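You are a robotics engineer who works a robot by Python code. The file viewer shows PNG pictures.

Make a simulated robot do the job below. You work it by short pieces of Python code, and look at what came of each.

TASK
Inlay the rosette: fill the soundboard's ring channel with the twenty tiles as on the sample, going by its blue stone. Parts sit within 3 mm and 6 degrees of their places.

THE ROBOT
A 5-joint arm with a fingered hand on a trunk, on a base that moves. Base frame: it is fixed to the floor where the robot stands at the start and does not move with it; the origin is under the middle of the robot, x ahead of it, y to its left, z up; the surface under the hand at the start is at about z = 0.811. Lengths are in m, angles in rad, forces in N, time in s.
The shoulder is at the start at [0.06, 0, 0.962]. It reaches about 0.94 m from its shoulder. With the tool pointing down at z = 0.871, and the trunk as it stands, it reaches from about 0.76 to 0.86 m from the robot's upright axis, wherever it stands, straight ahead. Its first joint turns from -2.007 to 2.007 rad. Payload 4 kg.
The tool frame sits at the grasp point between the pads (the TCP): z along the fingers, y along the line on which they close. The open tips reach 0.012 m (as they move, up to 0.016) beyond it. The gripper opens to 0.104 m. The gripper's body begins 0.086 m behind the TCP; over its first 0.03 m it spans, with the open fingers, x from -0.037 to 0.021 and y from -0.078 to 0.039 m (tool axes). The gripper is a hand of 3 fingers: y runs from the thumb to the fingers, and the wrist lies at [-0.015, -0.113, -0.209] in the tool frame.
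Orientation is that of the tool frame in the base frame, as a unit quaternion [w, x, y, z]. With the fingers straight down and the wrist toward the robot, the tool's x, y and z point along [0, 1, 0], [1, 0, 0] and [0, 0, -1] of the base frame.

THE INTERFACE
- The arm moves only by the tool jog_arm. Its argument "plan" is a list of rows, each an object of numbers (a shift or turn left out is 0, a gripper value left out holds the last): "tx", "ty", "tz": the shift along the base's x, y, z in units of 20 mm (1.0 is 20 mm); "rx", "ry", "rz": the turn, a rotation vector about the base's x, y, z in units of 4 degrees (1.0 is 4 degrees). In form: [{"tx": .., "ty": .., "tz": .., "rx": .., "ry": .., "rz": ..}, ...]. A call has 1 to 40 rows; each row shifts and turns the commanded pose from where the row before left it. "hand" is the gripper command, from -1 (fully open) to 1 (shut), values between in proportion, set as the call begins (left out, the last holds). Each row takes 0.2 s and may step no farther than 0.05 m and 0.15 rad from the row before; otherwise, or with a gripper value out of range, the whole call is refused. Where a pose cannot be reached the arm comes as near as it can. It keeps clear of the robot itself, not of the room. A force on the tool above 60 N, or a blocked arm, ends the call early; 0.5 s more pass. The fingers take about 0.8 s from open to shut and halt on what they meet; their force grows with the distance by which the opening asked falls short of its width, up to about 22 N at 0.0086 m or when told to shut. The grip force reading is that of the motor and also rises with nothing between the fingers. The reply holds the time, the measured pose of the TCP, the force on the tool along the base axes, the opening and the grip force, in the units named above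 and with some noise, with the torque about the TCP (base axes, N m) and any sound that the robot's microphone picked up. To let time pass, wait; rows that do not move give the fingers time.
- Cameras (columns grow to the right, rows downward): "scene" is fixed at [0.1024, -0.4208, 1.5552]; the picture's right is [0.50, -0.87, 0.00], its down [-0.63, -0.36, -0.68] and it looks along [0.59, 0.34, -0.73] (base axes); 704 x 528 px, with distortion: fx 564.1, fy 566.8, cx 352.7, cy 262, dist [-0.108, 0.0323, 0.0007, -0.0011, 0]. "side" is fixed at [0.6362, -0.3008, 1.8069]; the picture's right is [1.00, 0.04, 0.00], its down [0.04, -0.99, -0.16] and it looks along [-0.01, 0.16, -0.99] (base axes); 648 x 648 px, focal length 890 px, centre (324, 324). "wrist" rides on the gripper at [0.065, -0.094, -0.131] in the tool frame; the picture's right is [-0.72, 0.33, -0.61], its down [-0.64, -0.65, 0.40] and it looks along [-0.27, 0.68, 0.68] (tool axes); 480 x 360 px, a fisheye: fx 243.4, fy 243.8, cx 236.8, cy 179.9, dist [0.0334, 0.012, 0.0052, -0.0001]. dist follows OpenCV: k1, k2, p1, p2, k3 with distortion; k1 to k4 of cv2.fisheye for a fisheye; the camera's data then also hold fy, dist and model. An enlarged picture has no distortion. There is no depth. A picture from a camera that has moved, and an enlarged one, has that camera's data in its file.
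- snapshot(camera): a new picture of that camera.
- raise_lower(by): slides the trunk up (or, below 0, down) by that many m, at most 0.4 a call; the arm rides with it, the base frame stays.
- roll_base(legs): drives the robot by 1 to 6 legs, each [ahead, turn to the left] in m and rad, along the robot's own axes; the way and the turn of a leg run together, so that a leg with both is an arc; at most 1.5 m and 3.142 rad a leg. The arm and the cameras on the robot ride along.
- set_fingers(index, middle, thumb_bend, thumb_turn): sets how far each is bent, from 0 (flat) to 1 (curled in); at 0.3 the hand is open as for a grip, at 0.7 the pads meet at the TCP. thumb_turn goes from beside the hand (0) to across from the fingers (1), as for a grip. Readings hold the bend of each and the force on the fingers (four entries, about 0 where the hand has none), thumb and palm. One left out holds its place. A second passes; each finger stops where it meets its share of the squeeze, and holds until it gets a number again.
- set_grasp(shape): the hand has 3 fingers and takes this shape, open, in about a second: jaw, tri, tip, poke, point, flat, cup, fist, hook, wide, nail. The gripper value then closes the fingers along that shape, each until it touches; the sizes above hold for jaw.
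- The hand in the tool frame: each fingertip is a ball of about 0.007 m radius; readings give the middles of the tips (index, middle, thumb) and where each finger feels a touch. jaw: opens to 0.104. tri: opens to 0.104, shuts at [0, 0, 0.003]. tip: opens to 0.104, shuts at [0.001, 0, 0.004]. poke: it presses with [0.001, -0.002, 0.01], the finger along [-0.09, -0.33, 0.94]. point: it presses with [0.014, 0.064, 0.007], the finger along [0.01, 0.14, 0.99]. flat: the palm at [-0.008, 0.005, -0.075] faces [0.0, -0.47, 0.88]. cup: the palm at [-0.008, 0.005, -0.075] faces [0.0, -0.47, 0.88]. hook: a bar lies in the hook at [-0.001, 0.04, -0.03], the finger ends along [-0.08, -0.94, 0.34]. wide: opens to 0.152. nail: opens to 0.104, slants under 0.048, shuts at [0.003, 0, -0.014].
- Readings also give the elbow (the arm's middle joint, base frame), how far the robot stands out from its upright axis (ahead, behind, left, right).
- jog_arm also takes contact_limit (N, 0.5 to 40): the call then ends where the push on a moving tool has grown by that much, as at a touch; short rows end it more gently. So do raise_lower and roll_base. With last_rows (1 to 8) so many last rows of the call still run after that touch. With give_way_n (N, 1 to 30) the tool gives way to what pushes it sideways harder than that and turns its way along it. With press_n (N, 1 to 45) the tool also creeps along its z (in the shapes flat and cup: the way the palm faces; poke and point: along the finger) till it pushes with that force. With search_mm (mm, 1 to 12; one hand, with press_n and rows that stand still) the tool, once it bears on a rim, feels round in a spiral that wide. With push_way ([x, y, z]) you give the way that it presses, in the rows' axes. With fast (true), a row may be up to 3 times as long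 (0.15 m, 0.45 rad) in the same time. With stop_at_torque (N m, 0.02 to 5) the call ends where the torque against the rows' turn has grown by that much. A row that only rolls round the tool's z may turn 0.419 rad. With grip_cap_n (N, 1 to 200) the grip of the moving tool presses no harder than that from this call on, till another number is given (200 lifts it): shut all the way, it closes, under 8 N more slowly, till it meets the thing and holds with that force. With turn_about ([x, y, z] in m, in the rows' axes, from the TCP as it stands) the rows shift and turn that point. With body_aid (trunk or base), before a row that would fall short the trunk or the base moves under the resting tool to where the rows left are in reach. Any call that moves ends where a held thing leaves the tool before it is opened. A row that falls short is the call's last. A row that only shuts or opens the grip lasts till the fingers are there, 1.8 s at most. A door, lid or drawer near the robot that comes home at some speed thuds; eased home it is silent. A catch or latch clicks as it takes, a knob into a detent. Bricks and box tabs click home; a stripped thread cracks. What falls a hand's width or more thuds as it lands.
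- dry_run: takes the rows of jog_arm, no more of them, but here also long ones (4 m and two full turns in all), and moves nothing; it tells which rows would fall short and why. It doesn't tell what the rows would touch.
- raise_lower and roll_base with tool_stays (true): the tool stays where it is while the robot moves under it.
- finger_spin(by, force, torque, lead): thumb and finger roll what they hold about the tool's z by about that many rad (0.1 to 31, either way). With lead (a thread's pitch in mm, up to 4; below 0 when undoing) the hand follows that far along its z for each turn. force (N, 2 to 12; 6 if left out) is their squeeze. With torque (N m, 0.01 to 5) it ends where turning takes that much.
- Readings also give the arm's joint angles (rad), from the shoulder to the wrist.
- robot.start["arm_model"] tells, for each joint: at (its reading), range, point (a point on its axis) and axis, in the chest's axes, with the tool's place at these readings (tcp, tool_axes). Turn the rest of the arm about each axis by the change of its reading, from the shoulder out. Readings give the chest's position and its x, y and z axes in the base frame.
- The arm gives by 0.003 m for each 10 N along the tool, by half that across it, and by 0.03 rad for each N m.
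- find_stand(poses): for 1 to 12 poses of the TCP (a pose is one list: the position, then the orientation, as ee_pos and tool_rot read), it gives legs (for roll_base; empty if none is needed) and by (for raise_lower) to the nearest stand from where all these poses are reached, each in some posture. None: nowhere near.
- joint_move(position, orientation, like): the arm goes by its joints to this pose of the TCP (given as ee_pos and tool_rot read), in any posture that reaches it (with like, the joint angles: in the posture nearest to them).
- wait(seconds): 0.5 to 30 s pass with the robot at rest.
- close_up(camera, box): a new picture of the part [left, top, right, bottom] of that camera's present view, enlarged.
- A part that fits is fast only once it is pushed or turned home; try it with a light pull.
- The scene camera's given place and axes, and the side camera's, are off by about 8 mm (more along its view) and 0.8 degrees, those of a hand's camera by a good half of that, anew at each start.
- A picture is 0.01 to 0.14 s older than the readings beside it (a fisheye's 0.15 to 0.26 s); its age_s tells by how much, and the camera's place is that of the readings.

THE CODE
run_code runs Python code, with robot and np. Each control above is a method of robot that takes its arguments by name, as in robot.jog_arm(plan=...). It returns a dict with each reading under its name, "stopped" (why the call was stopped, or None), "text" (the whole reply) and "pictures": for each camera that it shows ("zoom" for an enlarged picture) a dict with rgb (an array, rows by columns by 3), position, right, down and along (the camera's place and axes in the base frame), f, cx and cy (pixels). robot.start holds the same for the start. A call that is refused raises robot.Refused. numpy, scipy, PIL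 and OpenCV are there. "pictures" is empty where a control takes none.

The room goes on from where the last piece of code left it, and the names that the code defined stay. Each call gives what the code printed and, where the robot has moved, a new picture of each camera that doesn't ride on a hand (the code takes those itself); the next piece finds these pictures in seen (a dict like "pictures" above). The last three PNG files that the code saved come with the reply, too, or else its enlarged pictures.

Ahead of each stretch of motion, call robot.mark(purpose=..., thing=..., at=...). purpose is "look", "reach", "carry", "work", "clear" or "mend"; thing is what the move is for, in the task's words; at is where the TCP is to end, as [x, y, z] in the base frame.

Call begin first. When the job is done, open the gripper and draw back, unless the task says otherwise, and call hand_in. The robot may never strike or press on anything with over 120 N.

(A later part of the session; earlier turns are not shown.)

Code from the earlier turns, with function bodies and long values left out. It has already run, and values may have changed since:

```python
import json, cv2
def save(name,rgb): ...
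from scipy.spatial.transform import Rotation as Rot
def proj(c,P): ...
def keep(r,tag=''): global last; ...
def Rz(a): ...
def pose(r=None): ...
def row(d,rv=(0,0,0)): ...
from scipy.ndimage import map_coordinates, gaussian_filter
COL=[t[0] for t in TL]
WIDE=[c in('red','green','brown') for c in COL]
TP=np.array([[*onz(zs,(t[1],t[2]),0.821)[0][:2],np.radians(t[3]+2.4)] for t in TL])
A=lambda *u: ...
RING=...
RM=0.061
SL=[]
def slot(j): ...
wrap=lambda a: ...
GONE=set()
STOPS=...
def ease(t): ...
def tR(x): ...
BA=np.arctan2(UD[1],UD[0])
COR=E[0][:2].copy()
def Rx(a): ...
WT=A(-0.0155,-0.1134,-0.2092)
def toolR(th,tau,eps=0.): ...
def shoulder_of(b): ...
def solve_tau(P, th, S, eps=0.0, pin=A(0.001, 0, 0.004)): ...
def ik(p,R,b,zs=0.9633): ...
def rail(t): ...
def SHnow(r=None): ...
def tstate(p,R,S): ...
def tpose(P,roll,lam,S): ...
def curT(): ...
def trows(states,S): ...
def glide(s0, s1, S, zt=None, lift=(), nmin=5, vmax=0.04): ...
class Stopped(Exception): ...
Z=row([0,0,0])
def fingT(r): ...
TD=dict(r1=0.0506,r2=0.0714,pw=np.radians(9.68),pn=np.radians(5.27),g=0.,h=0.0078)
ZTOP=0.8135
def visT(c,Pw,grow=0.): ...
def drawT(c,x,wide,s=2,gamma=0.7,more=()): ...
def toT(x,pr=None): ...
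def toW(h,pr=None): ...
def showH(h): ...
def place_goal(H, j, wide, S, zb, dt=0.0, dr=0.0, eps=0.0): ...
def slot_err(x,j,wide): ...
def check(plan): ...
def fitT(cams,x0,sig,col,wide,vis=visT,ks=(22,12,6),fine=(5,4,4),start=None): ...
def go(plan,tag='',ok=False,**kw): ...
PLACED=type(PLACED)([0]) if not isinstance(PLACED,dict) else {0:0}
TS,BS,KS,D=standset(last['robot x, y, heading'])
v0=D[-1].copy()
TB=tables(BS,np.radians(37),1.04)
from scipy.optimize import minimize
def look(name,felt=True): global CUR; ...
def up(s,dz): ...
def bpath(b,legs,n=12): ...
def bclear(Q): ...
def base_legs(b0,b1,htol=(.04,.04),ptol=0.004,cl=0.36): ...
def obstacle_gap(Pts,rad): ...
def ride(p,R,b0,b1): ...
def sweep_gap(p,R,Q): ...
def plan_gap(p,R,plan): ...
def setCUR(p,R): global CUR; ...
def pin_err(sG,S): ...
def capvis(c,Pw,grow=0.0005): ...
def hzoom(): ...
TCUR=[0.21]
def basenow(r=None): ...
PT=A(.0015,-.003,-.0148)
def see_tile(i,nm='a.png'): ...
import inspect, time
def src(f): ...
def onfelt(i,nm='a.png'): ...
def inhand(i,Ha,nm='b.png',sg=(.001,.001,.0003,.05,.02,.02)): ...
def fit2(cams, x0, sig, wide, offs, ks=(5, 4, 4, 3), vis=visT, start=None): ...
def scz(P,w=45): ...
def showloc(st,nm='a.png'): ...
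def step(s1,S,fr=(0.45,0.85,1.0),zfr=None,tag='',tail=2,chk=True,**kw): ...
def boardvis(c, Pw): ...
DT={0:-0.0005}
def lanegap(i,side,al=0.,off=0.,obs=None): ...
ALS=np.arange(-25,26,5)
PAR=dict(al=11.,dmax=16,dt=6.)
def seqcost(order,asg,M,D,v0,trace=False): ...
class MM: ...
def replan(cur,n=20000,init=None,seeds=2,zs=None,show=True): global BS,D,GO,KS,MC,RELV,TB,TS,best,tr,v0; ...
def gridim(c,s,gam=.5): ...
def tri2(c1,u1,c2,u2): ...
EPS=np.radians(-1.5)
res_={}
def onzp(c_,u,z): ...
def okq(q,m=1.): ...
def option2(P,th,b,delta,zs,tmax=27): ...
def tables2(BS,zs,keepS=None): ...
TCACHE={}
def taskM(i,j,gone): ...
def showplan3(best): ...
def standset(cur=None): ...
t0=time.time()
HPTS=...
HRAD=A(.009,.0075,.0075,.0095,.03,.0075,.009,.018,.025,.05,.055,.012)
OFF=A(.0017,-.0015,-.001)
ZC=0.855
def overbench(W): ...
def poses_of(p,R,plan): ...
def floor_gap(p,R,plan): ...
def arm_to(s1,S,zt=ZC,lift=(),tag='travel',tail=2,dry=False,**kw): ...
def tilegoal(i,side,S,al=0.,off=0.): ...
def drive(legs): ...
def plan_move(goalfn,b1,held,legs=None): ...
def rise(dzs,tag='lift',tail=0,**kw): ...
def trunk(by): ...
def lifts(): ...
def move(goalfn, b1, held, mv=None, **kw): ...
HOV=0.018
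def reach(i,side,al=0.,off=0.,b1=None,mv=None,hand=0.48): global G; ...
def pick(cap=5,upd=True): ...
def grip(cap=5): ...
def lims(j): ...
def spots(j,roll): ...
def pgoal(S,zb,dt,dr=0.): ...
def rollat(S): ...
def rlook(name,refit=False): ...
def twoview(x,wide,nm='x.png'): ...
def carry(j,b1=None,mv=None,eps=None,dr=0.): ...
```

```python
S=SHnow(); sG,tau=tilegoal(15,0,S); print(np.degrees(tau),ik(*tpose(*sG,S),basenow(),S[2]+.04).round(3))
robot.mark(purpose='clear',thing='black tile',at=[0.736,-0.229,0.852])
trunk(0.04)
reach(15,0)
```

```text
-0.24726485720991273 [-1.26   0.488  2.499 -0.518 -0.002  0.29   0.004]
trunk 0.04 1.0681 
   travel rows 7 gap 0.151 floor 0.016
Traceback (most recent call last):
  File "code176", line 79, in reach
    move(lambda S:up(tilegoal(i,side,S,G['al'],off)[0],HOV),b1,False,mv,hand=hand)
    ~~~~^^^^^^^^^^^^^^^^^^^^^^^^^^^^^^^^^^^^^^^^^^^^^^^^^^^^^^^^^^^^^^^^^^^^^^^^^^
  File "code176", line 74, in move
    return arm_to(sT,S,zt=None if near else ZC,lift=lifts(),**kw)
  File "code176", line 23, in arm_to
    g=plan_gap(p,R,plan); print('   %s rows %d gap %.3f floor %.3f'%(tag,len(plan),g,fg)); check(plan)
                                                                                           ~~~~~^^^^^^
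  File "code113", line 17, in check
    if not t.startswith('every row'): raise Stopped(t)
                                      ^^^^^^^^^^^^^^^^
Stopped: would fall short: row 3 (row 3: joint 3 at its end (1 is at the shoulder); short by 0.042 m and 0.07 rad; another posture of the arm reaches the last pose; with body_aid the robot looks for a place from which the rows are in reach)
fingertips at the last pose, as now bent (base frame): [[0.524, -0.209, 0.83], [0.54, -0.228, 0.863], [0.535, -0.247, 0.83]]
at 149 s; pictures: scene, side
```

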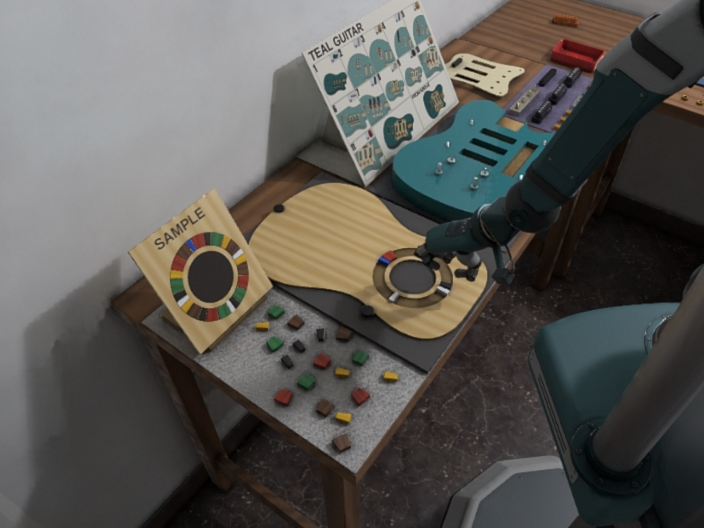

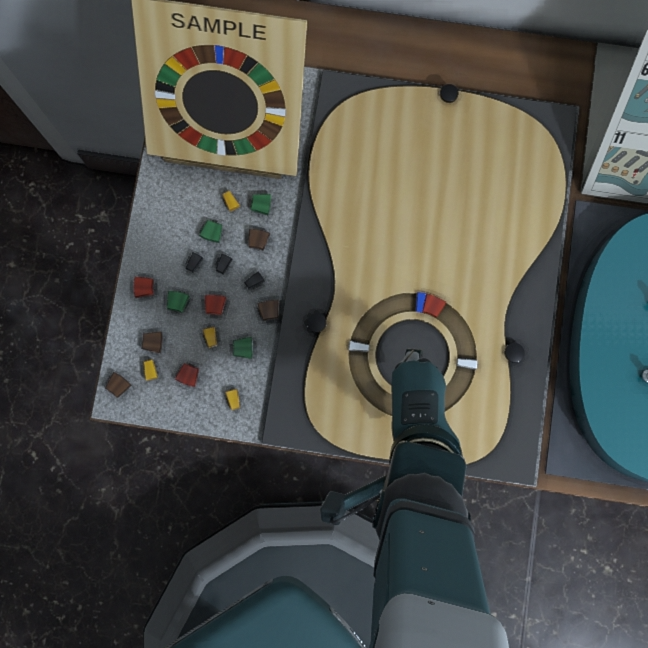

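```python
def glide(s0,s1,S,zt=None,lift=(),nmin=5,vmax=0.04):
    sts=[s0]; P0=s0[0].copy()
    for dz in lift: P0=P0+[0,0,dz]; sts.append((P0,s0[1],s0[2]))
    d=np.linalg.norm((s1[0]-P0)[:2]); N=int(max(nmin if d>0.03 else 3,np.ceil(d/vmax/0.72)))
    a,b=P0[:2]-S[:2],s1[0][:2]-S[:2]; ra,rb=np.hypot(*a),np.hypot(*b); fa=np.arctan2(a[1],a[0]); df=wrap(np.arctan2(b[1],b[0])-fa)
    polar=np.linalg.norm(a+(b-a)*np.linspace(0,1,21)[:,None],axis=1).min()<min(ra,rb,0.42)-0.0005
    while True:
        k=np.arange(N+1); s=ease(k/N); C=P0+(s1[0]-P0)*s[:,None]
        if polar: C[:,:2]=S[:2]+(ra+(rb-ra)*s)[:,None]*np.c_[np.cos(fa+df*s),np.sin(fa+df*s)]
        if zt is not None:
            a=np.clip(k/3.,0,1); b=np.clip((N-k)/3.,0,1); sm=lambda t:t*t*(3-2*t)
            C[:,2]=zt+(P0[2]-zt)*((1-a)**2 if len(lift) else 1-sm(a))+(s1[0][2]-zt)*(1-sm(b))
        plan,pe=trows(sts+[(C[i],s0[1]+(s1[1]-s0[1])*s[i],s0[2]+(s1[2]-s0[2])*s[i]) for i in range(1,N+1)],S)
        if max(np.linalg.norm([w['rx'],w['ry'],w['rz']]) for w in plan)*np.radians(4)<0.145 and max(np.linalg.norm([w['tx'],w['ty'],w['tz']]) for w in plan)<2.4: return plan,pe
        N+=1
reach(15,0)
```

```text
travel rows 7 gap 0.151 floor 0.016
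travel t 151.2 rows 9 F [0.0, 0.1, 0.3] ff [0.0, 0.0, 0.0] w 0.0272  
   hover15 fit (284, 0.54) dx [-0.2 -0.2 -1.1  0.3 -3.3  0.8] reading-located [ 2.  -1.2 -1.1]
   tile 15 moved [ 0.26 -0.06] 0.3 47 [49]
   pin err along -0.41 across -0.42 z 17.89 [ 0.03 -0.3 ]
   tau -0.3 lanes {}
at 151 s; pictures: scene, side, a.png
```

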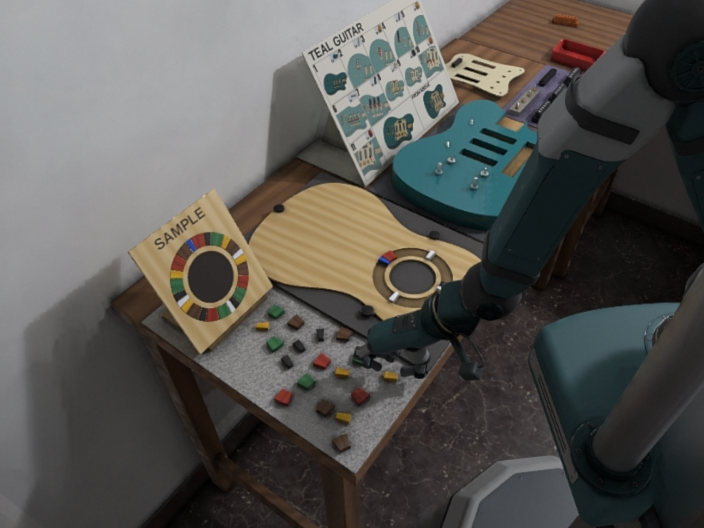

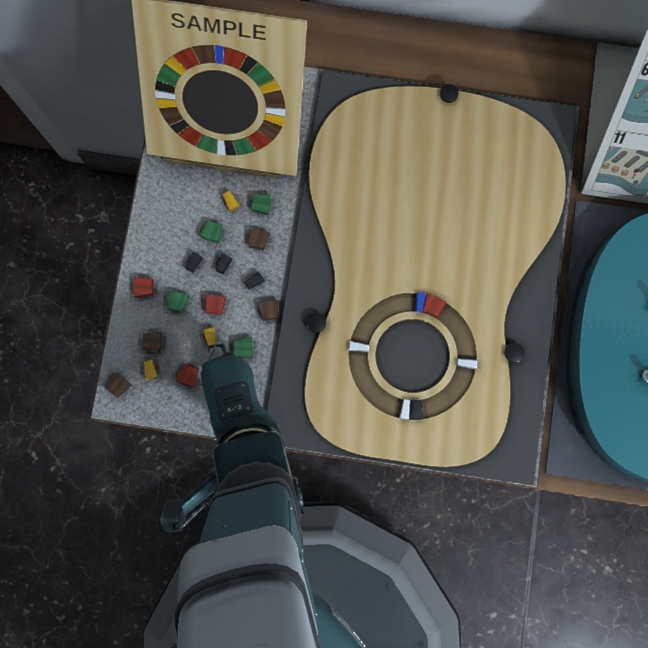

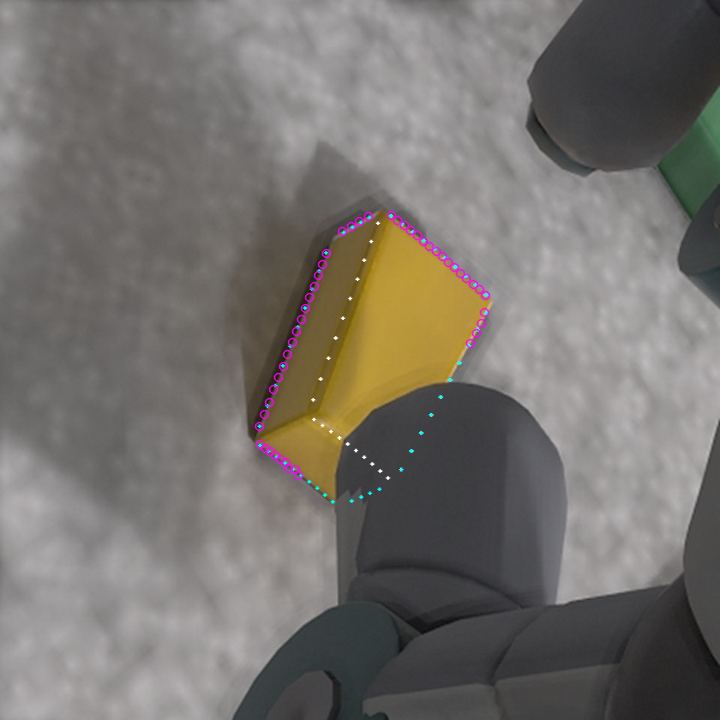

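```python
G['at']=[*slot(5)[:2].round(3).tolist(),0.811]
pick()
```

```text
step [ -0.26   0.21 -16.89] [0.34 0.3 ]
down t 152.3 rows 4 F [-0.3, -0.2, 0.7] ff [0.0, 0.0, 0.0] w 0.0272  
press t 153.2 rows 3 F [0.2, -0.8, -0.7] ff [0.1, 0.1, 0.0] w 0.0272  
   mot 0.1 I [1.9, 20.3, -13.6] T [2.2, -22.4, -15.5] touch -
   down15 fit (249, 0.55) dx [ 0.  -1.2  0.4 -0.4 -2.8 -0.3] reading-located [ 2.6 -0.7 -2.6]
   pin err along 0.43 across 1.21 z -0.48 [-0.12  0.08]
shut t 154.9 rows 3 F [0.5, -0.7, 3.1] ff [5.8, 0.0, 8.1] w 0.017  
   mot 5.1 I [3.0, 15.3, -14.3] T [1.1, -17.2, -15.1] touch [[1.0, 10.0, -11.6], None, [0.5, -12.8, -9.7]]
   shut15 fit (245, 0.55) dx [-0.2 -1.5  0.4  0.2 -3.7  2. ] reading-located [ 2.7 -0.8 -1.5]
   on felt ([0.51, -2.35, -16.66], [1.6, 0.2, -0.5]) 35 [35] [0.05, 0.13, 0.1, 0.34, 0.27, 0.28]
lift t 156.2 rows 6 F [0.1, -0.6, 0.3] ff [5.0, 0.0, 5.1] w 0.0165  
   mot 5.8 I [3.0, 15.3, -14.3] T [3.3, -16.8, -15.1] touch [[2.4, 9.6, -13.5], None, [1.0, -10.2, -11.6]]
   lift15 fit (298, 0.52) dx [-1.  -0.8  0.5  0.4 -4.1  0.4] reading-located [ 1.9 -0.6 -1. ]
   held ([0.81, -2.18, -16.53], [2.4, -1.8, -0.0]) 35 [36] bias -1.3
at 156 s; pictures: scene, side, x.png
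```

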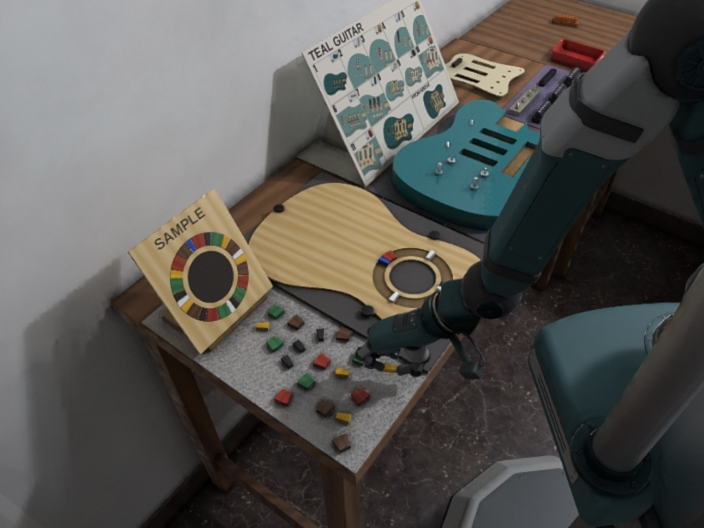

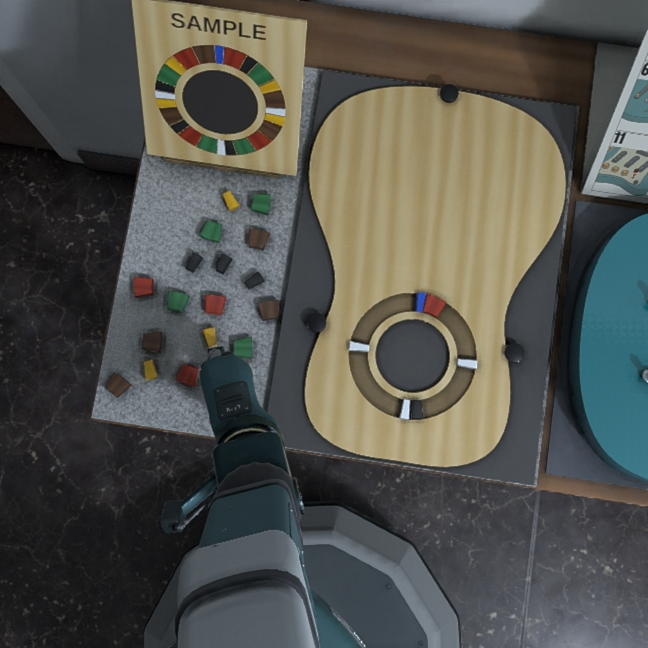

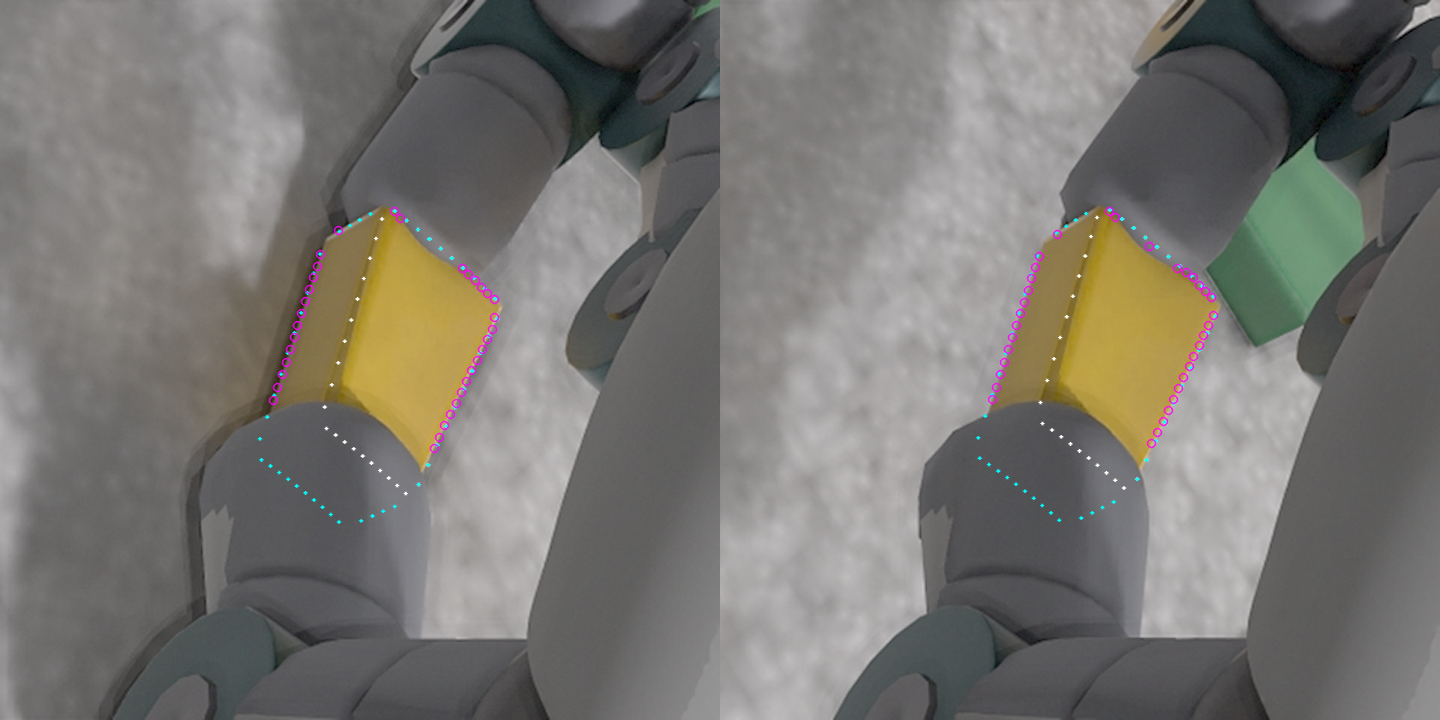

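```python
G['j']=5; G['eps']=np.radians(-1.0)
for t in (-0.72,-0.69,-0.66,-0.63):
    b=rail(t); S1=shoulder_of(b); S1[2]=SHnow()[2]; s,tau=place_goal(G['H'],5,False,S1,0.001,eps=G['eps']); s2,tau2=tilegoal(10,0,S1,np.radians(-5))
    print(t,b.round(3),'tau',np.degrees(tau).round(1),'roll',round(rollat(S1),1),ik(*tpose(*s,S1),b,S1[2]).round(2),'tile10',np.degrees(tau2).round(1),ik(*tpose(*s2,S1),b,S1[2]).round(2))
mv=plan_move(lambda S:pgoal(S,0.009,-.0012),rail(-0.72),True)
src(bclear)
```

```text
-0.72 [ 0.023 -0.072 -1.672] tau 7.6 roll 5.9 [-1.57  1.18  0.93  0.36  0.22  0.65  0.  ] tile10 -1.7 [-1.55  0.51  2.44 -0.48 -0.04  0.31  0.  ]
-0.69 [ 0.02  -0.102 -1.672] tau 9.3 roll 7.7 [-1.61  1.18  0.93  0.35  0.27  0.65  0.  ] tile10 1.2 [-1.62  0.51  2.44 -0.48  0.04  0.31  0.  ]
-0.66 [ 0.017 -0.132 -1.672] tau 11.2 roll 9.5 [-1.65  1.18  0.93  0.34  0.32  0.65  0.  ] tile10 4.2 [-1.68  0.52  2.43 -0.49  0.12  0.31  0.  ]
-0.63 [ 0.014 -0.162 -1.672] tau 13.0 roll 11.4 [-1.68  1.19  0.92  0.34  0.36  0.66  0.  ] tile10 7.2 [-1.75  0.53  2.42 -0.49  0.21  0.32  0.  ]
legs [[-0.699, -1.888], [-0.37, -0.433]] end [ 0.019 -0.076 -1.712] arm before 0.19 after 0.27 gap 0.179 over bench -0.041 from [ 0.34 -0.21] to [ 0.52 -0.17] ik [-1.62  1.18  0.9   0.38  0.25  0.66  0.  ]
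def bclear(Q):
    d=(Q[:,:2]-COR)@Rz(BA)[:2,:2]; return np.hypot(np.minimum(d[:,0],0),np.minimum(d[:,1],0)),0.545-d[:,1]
at 156 s; pictures: none, as the robot has not moved
```

```python
def base_legs(b0,b1,htol=(.03,.03),ptol=0.004,cl=0.358,far=1.0):
    best=None; rg=np.random.default_rng(0); b0=np.array(b0,float); dh=wrap(b1[2]-b0[2]); L=np.hypot(*(b1[:2]-b0[:2])); cl=min(cl,bclear(b0[None])[0][0]-.001); far=max(far,bclear(b0[None])[0][0]+.01)
    for n in (1,2,3,4):
        if n==4 and best is not None and (L<0.5 or far>.9): break
        for tr_ in range(2 if n==1 else 14):
            sg=1 if (b1[:2]-b0[:2])@[np.cos((b0[2]+b1[2])/2),np.sin((b0[2]+b1[2])/2)]>0 else -1
            w=rg.dirichlet(np.ones(n)); x0=np.c_[sg*L*1.1*w,dh*w+rg.normal(0,.3,n)*(n>1)].ravel()
            cost=lambda x:np.sum(np.sqrt(x[0::2]**2+(.33*x[1::2])**2+1e-5))
            def con(x):
                Q=bpath(b0,x.reshape(-1,2),8); c1,c2=bclear(Q[1:]); e=Q[-1]-b1
                return np.r_[c1-cl,far-c1,c2-.345,ptol-abs(e[0]),ptol-abs(e[1]),e[2]+htol[0],htol[1]-e[2]]*10
            q=minimize(cost,x0,constraints=dict(type='ineq',fun=con),method='SLSQP',options=dict(maxiter=120))
            if con(q.x).min()>-.004 and abs(q.x[0::2]).max()<1.5 and (best is None or q.fun+.16*n<best[0]): best=(q.fun+.16*n,q.x.reshape(-1,2))
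    return best[1]
for far in (0.42,0.46):
    lg=base_legs(basenow(),rail(-0.72),far=far); mv=plan_move(lambda S:pgoal(S,0.009,-.0012),None,True,legs=lg)
```

```text
legs [[-0.105, -0.492], [-0.774, -1.708], [-0.142, -0.083]] end [ 0.019 -0.076 -1.674] arm before 0.16 after 0.32 gap 0.166 over bench -0.004 from [ 0.37 -0.26] to [ 0.47 -0.14] ik [-1.58  1.17  0.92  0.37  0.25  0.66  0.  ]
legs [[-0.719, -1.932], [-0.352, -0.379]] end [ 0.019 -0.076 -1.702] arm before 0.19 after 0.27 gap 0.175 over bench -0.045 from [ 0.34 -0.21] to [ 0.53 -0.16] ik [-1.61  1.18  0.9   0.38  0.25  0.66  0.  ]
at 156 s; pictures: none, as the robot has not moved
```

```python
lg=base_legs(basenow(),rail(-0.72),far=0.42); mv=plan_move(lambda S:pgoal(S,0.009,-.0012),None,True,legs=lg)
carry(5,rail(-0.72),mv,eps=-1.0); TCUR[0]=-0.72
```

```text
legs [[-0.105, -0.492], [-0.774, -1.708], [-0.142, -0.083]] end [ 0.019 -0.076 -1.674] arm before 0.16 after 0.32 gap 0.166 over bench -0.004 from [ 0.37 -0.26] to [ 0.47 -0.14] ik [-1.58  1.17  0.92  0.37  0.25  0.66  0.  ]
   swing rows 6 gap 0.204 floor 0.019
swing t 158.0 rows 6 F [0.1, 0.0, -0.2] ff [4.9, 0.0, 5.0] w 0.0165  
drive 7.3 s [-0.0033 -0.0659 -1.6391] off [-22.3  10.5   2. ] ff [4.5, 4.5] 
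   travel rows 13 gap 0.036 floor 0.009
travel t 168.3 rows 15 F [-0.3, -0.2, 0.1] ff [5.2, 0.0, 5.5] w 0.0163  
   mot 5.7 I [3.0, 15.3, -14.3] T [2.0, -15.3, -15.0] touch [[3.1, 10.7, -13.2], None, [2.1, -10.2, -12.9]]
   hover5 fit (110, 0.64) dx [-1.2 -1.1  0.3  2.5  0.5 -0.6] reading-located [-1.6  0.8  0.4]
    {'rad': -0.05, 'tan': -2.75, 'yaw': 1.6, 'roll': 6.4, 'pitch': 1.3, 'z': [9.7, 9.9, 8.9, 8.2]}
   spots [  -1.19    0.01 9000.  ] ik [-1.54  1.3   0.69  0.48  0.21  0.68  0.  ]
at 168 s; pictures: scene, side, x.png
```

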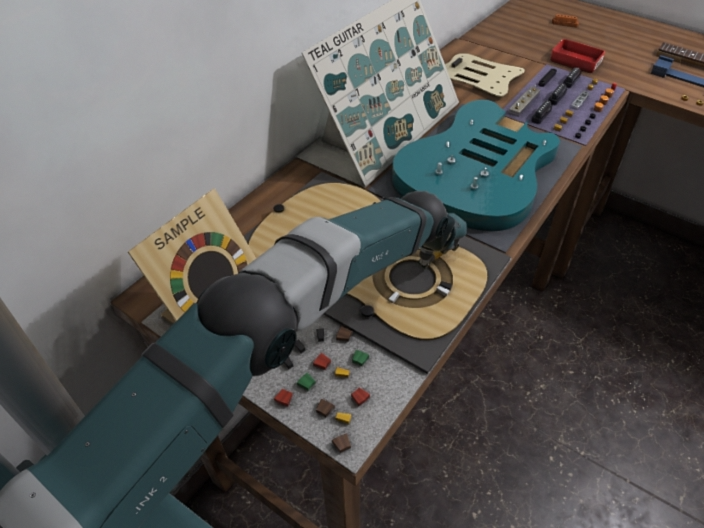

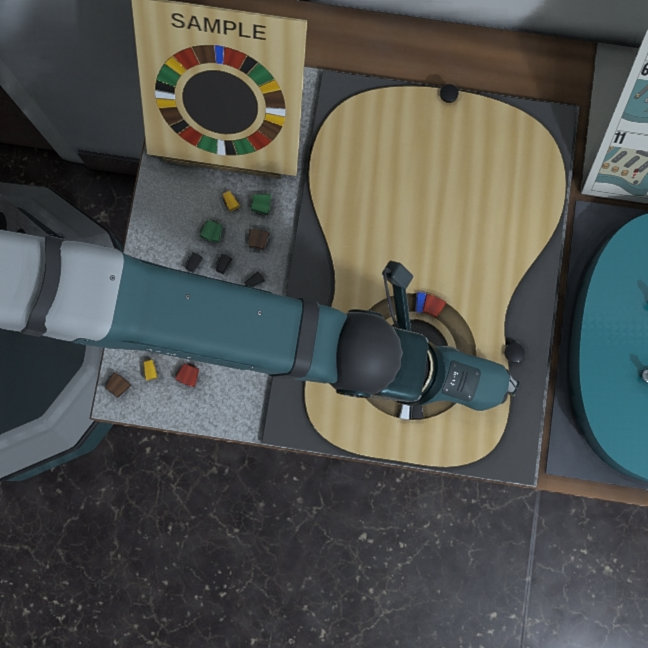

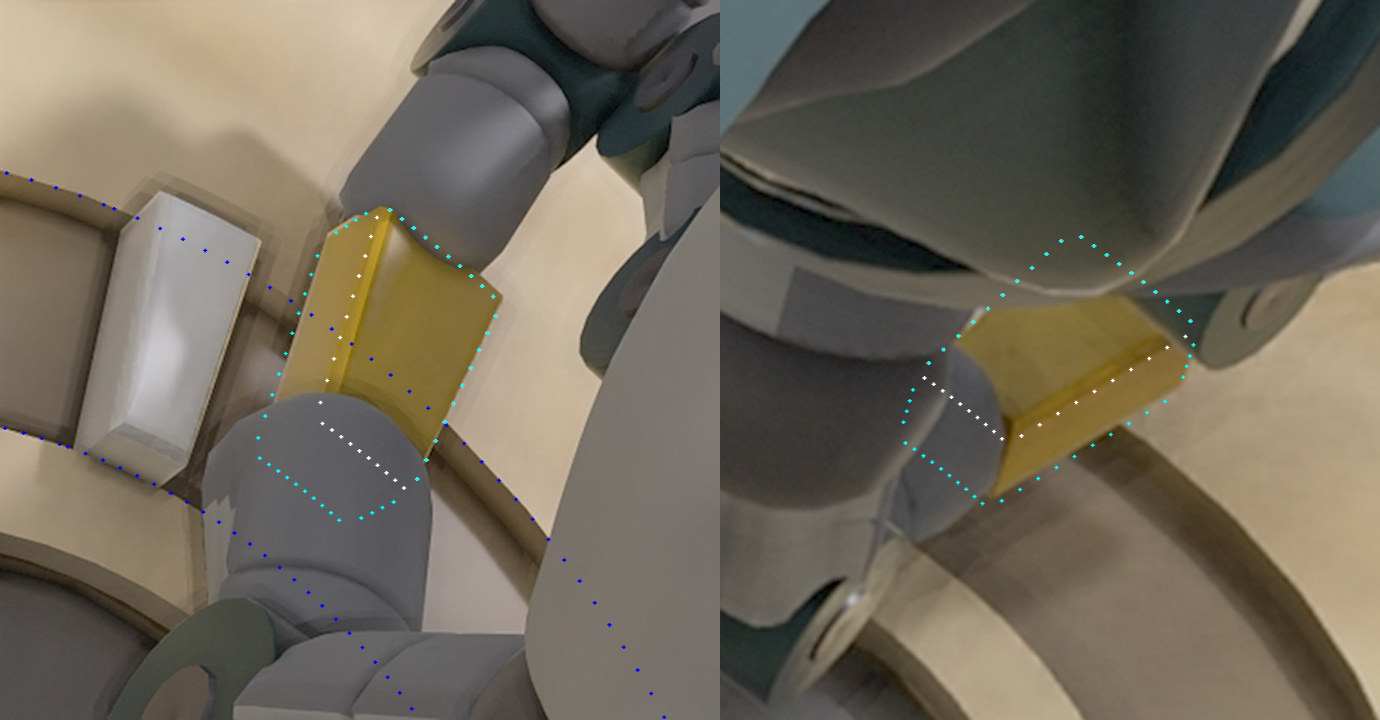

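```python
def refit(two=True,sig=(.0005,.0005,.0004,.04,.03,.02),ks=(8,6,5,4,4)):
    i=G['i']; x0=toW(G['H']); cams=[hzoom()]+([scz(x0[:3])] if two else [])
    x=fit2(cams,x0,np.array(sig),WIDE[i],(0,.0003),ks=ks,vis=lambda c,P:(visT(c,P,0.0) if c is cams[0] else capvis(c,P,0.001))&boardvis2(c,P)); ob=fitT.ob
    G['H']=toT(x); e={k:(v if k=='z' else float(v)) for k,v in slot_err(x,G['j'],WIDE[i]).items()}; G['e']=e; print('   held',showH(G['H']),fit2.info); print('   ',e)
    ims=[drawT(cams[0],x,WIDE[i],1.5,gamma=.6)]
    if two: u=(proj(cams[1],x[:3])[0]*3).astype(int); ims.append(drawT(cams[1],x,WIDE[i],3,gamma=.6)[u[1]-340:u[1]+380,u[0]-330:u[0]+330])
    save('x.png',np.hstack(ims))
def boardvis2(c,Pw):
    ok=np.ones(len(Pw),bool); d=c['position']-Pw; C=A(RING['x'],RING['y'])
    t=(RING['z']-Pw[:,2])/d[:,2]; Q=Pw[:,:2]+d[:,:2]*t[:,None]-C; rr=np.linalg.norm(Q,axis=1); ok&=~((t>0)&((rr<RING['ri'])|(rr>RING['ro'])))
    sect=[(RING['a']-k*np.pi/2,RING['ps']+.005)for k in range(4)]+[(slot(k)[2]+DT.get(k,0)/RM,(TD['pw'] if SL[k][0] in('red','green','brown') else TD['pn'])+.005) for k in PLACED if k!=boardvis.skip]
    for h in np.arange(-.003,.0052,.001):
        t=(RING['z']+h-Pw[:,2])/d[:,2]; Q=Pw[:,:2]+d[:,:2]*t[:,None]-C; rr=np.linalg.norm(Q,axis=1); aa=np.arctan2(Q[:,1],Q[:,0])
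        for a,w in sect: ok&=~((t>0.0002/d[:,2])&(rr>0.05)&(rr<0.072)&(abs(wrap(aa-a))<w))
    return ok
refit()
```

```text
held ([0.9, -1.78, -16.66], [1.6, -3.4, -0.9]) {'inl': 31, 'n': [33, 0], 'off': [[0.0, 0.0]], 'bias': [-0.7, 0.0], 'sd': [0.26, 0.2, 0.33, 0.48, 1.1, 1.03]}
    {'rad': 0.47, 'tan': -2.87, 'yaw': 2.5, 'roll': 4.8, 'pitch': 0.4, 'z': [9.8, 9.8, 9.0, 8.7]}
at 168 s; pictures: x.png
```

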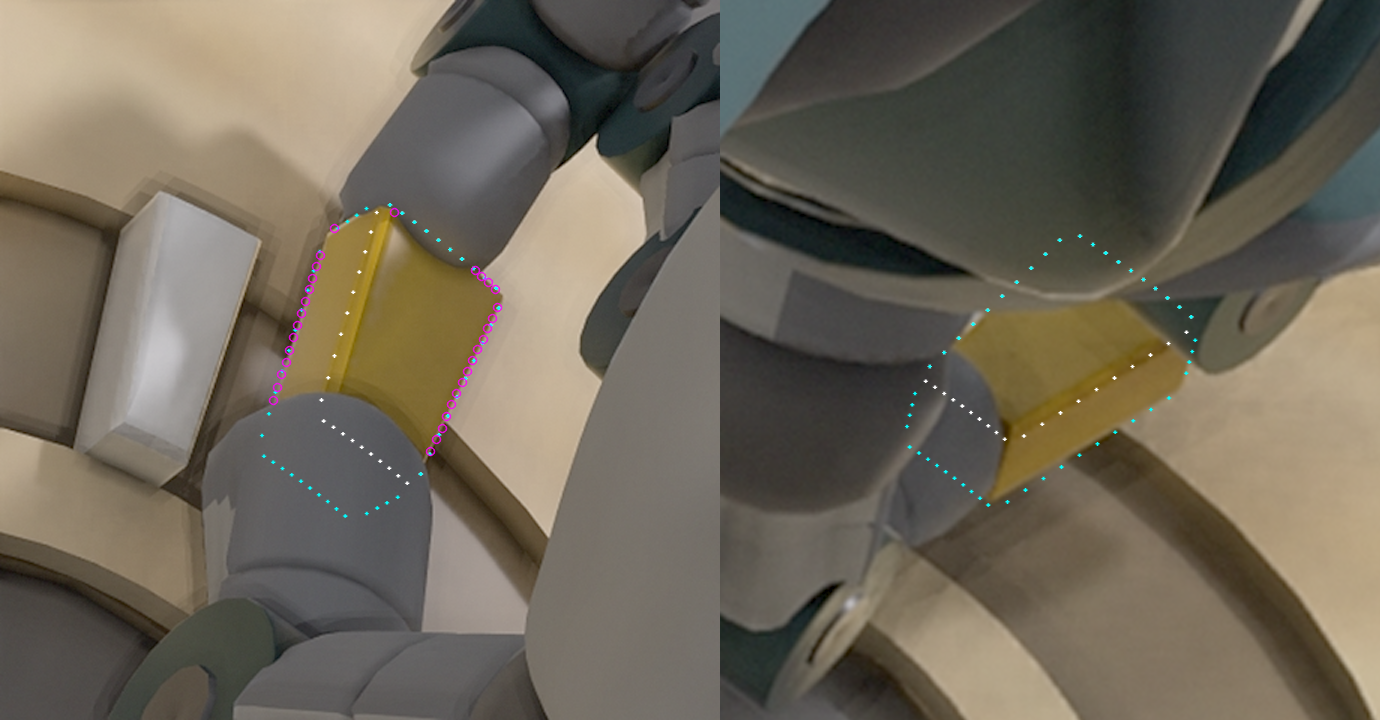

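```python
def iscol(px,col):
    R_,G_,B_=px[...,0],px[...,1],px[...,2]; m=px.mean(-1)+0.02
    return {'yellow':(R_-B_)/m>0.95,'red':(R_-G_)/m>0.6,'green':(G_-R_)/m>0.15}[col]
def colvis(c,Pw,col,cen):
    if col in('black','brown'): return capvis(c,Pw,-0.0015)
    u=proj(c,Pw); d=proj(c,cen)[0]-u; d/=np.linalg.norm(d,axis=1)[:,None]; im=gaussian_filter(c['rgb'].astype(np.float32)/255,(1,1,0)); at=lambda q:im[np.clip(np.round(q[:,1]).astype(int),0,im.shape[0]-1),np.clip(np.round(q[:,0]).astype(int),0,im.shape[1]-1)]
    return iscol(at(u+6*d),col)&~iscol(at(u-5*d),col)&capvis(c,Pw,-0.006)
def refit(two=True,sig=(.0005,.0005,.0004,.04,.03,.02),ks=(8,6,5,4,4),off=.0002):
    i=G['i']; x0=toW(G['H']); cams=[hzoom()]+([scz(x0[:3])] if two else [])
    x=fit2(cams,x0,np.array(sig),WIDE[i],(0,off),ks=ks,vis=lambda c,P:(visT(c,P,0.0) if c is cams[0] else colvis(c,P,COL[i],x0[:3]-[0,0,.004]))&boardvis2(c,P)); ob=fitT.ob
    G['H']=toT(x); e={k:(v if k=='z' else float(v)) for k,v in slot_err(x,G['j'],WIDE[i]).items()}; G['e']=e; print('   held',showH(G['H']),fit2.info); print('   ',e)
    ims=[drawT(cams[0],x,WIDE[i],1.5,gamma=.6)]
    if two: u=(proj(cams[1],x[:3])[0]*3).astype(int); ims.append(drawT(cams[1],x,WIDE[i],3,gamma=.6)[u[1]-340:u[1]+380,u[0]-330:u[0]+330])
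    save('x.png',np.hstack(ims))
refit(); showloc(STOPS[-1],'a.png')
```

```text
held ([1.09, -1.92, -16.82], [2.2, -4.9, -0.6]) {'inl': 46, 'n': [34, 13], 'off': [[-0.06, -0.09]], 'bias': [-0.6, -0.6], 'sd': [0.21, 0.16, 0.25, 0.35, 0.92, 0.75]}
    {'rad': 0.25, 'tan': -2.92, 'yaw': 2.3, 'roll': 3.3, 'pitch': 1.1, 'z': [9.7, 9.9, 9.4, 8.9]}
at 168 s; pictures: x.png, a.png
```

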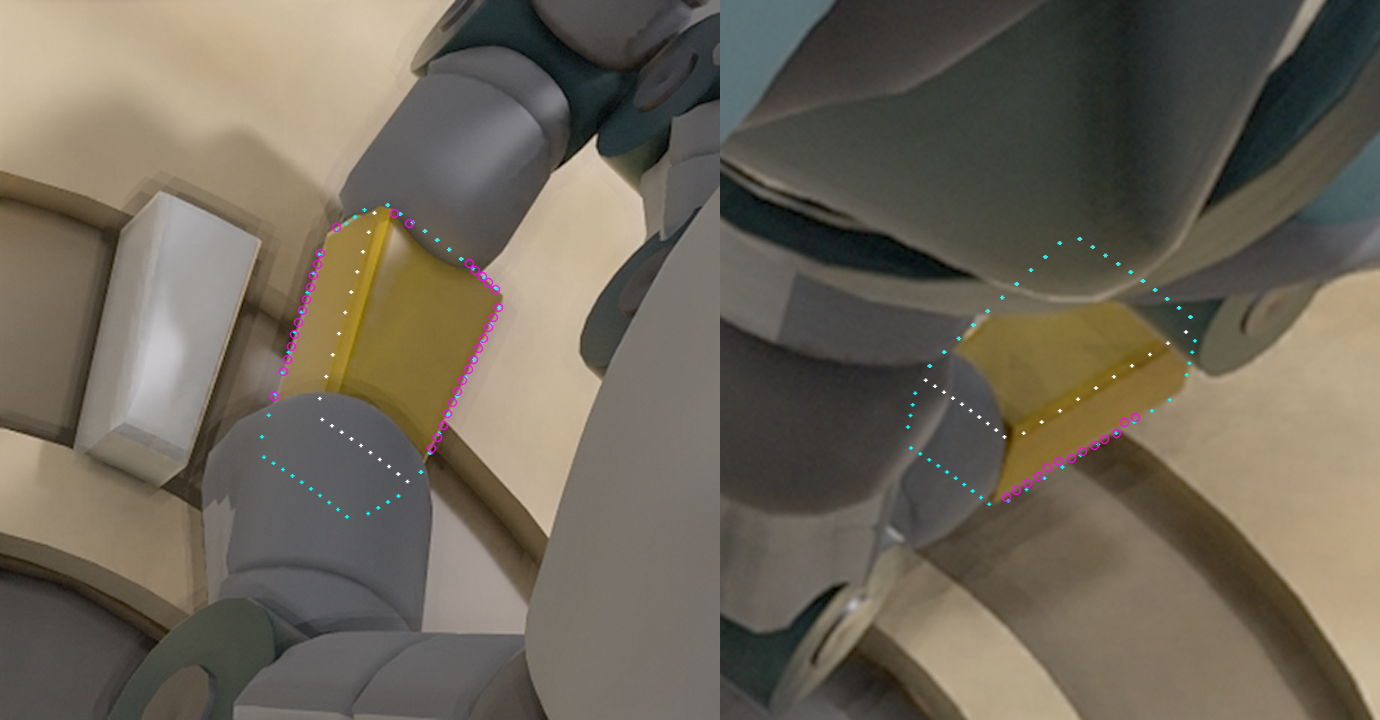

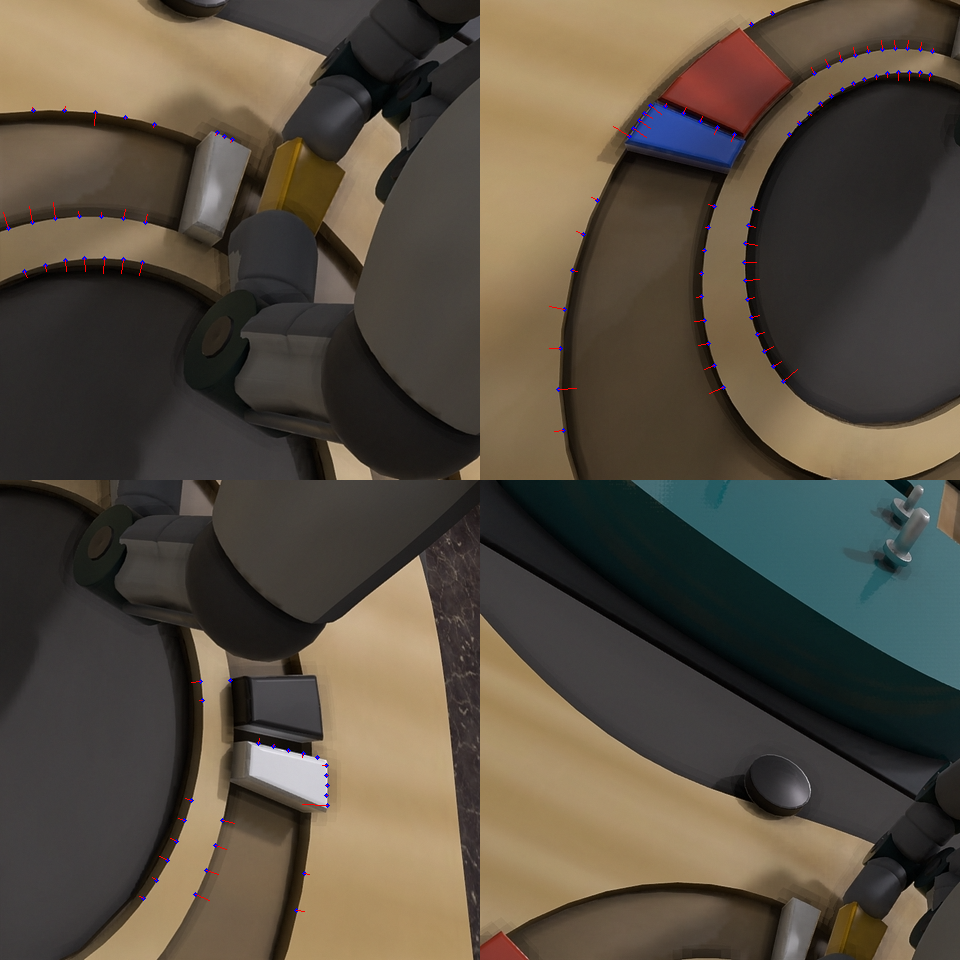

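```python
def lower(zb=0.0013,dt=None,dr=None,tail=3):
    S=SHnow(); sp=spots(G['j'],rollat(S)); dt=sp[0] if dt is None else dt; dr=G['dr'] if dr is None else dr
    r=step(pgoal(S,zb,dt,dr),S,fr=(0.7,1,1),zfr=(0.35,0.8,1),tag='lower',tail=tail,contact_limit=5); fingT(r); return rlook('low%d'%G['j'])
def align(zb=0.0008,dt=None,dr=0.,fr=(0.6,1),tail=3):
    S=SHnow(); sp=spots(G['j'],rollat(S)); dt=sp[1] if dt is None else dt
    r=step(pgoal(S,zb,dt,dr),S,fr=fr,tag='align',tail=tail); fingT(r); print('   mean force',r.get('mean force')); return rlook('al%d'%G['j'])
e=lower()
```

```text
step [ 0.29  1.7  -7.55] [-0.92 -0.01]
lower t 169.7 rows 6 F [-1.7, -0.8, 3.2] ff [6.3, 0.0, 10.0] w 0.0164  
   mot 5.0 I [3.0, 15.3, -14.3] T [2.9, -16.3, -16.0] touch [[2.9, 10.7, -13.8], None, [3.1, -10.1, -10.6]]
   low5 fit (108, 0.6) dx [ 0.4 -0.7  0.3  1.7 -0.4 -0.3] reading-located [-0.6  0.4 -1.8]
    {'rad': 1.11, 'tan': -1.37, 'yaw': -0.1, 'roll': 4.2, 'pitch': 1.0, 'z': [3.8, 4.0, 3.3, 2.8]}
at 170 s; pictures: scene, side, x.png
```

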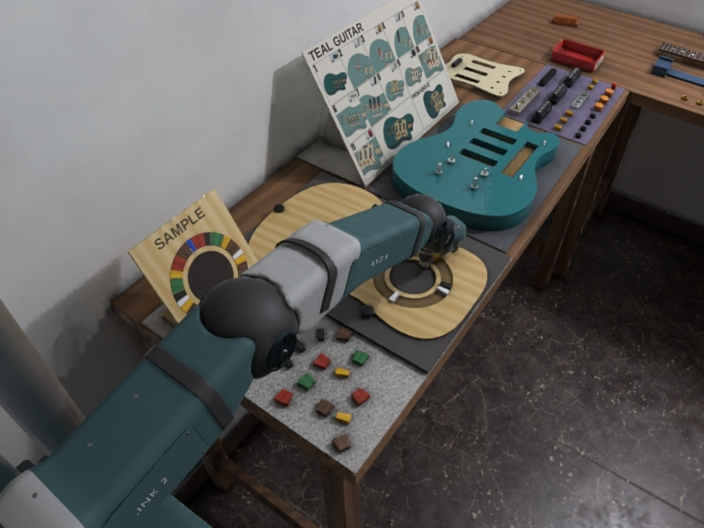

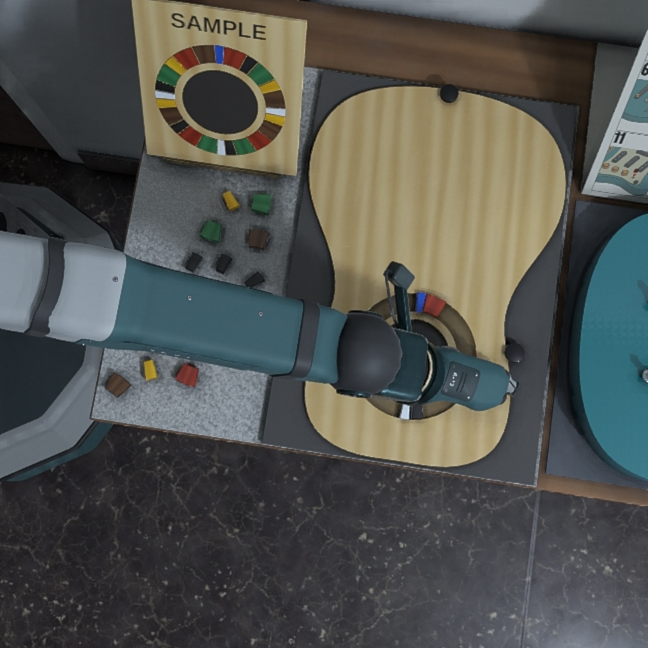

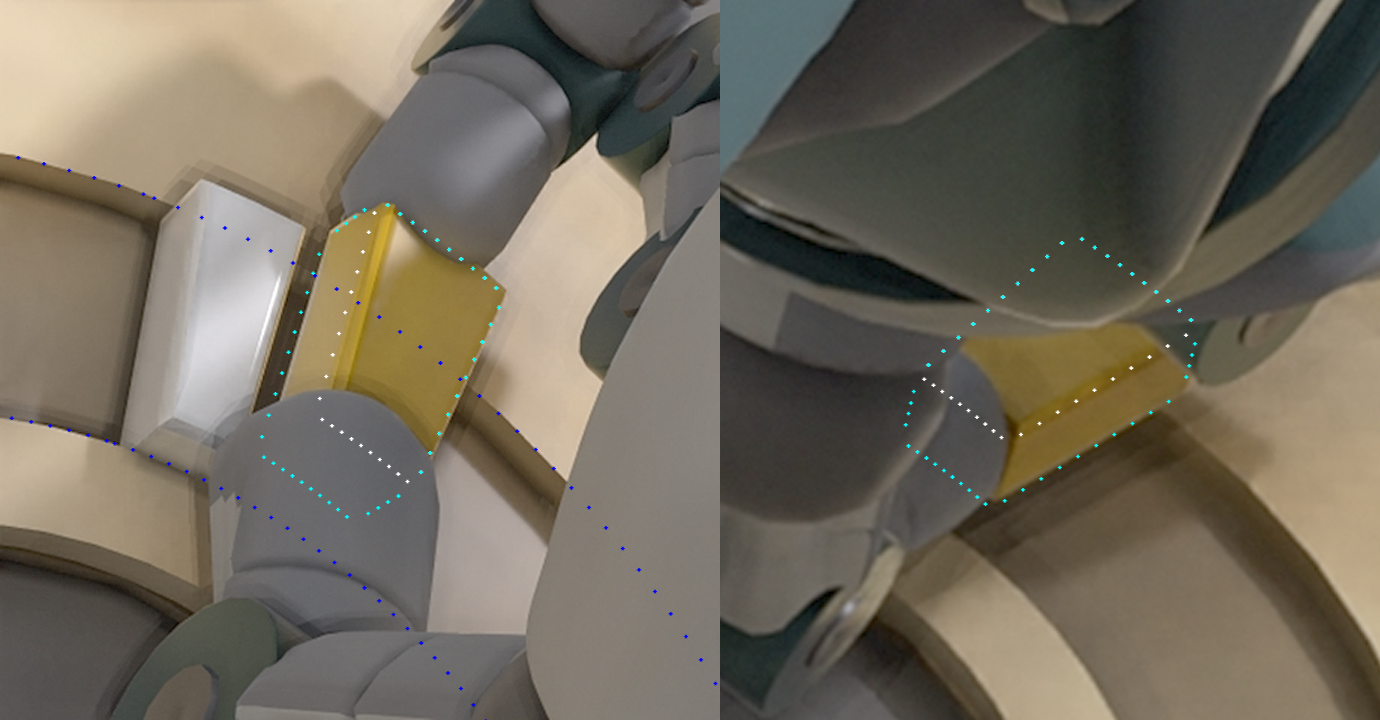

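```python
refit()
e=align(zb=G['e']['z'][3]/1000-0.0004,dt=-0.0010,dr=-0.0001)
refit()
```

```text
held ([1.08, -1.74, -17.15], [2.6, -6.7, -1.3]) {'inl': 42, 'n': [35, 8], 'off': [[-0.04, -0.07]], 'bias': [-0.4, -0.5], 'sd': [0.23, 0.16, 0.26, 0.41, 0.91, 0.92]}
    {'rad': 1.23, 'tan': -1.67, 'yaw': 0.9, 'roll': 2.3, 'pitch': 1.4, 'z': [3.8, 4.2, 3.9, 3.3]}
   step [-1.07  1.04 -0.38] [-0.34 -0.1 ]
align t 170.8 rows 5 F [-0.4, -0.7, 3.9] ff [6.4, 0.1, 9.8] w 0.0164  
   mot 5.2 I [3.0, 15.3, -14.3] T [2.9, -16.3, -16.0] touch [[3.3, 10.2, -13.7], None, [2.4, -9.6, -10.4]]
   mean force [0.19, -0.67, 2.69]
   al5 fit (109, 0.65) dx [ 0.3 -0.   1.1  1.8  0.3  0.2] reading-located [-0.8  0.2 -1.6]
    {'rad': -0.18, 'tan': -1.65, 'yaw': 0.9, 'roll': 2.3, 'pitch': 1.5, 'z': [3.6, 4.1, 3.7, 3.1]}
   held ([1.22, -1.8, -17.34], [2.9, -8.9, -1.5]) {'inl': 42, 'n': [34, 8], 'off': [[-0.05, -0.07]], 'bias': [-0.1, -0.5], 'sd': [0.23, 0.17, 0.26, 0.41, 1.05, 0.92]}
    {'rad': -0.29, 'tan': -1.85, 'yaw': 1.4, 'roll': 0.1, 'pitch': 1.8, 'z': [3.5, 4.1, 4.1, 3.5]}
at 171 s; pictures: scene, side, x.png
```

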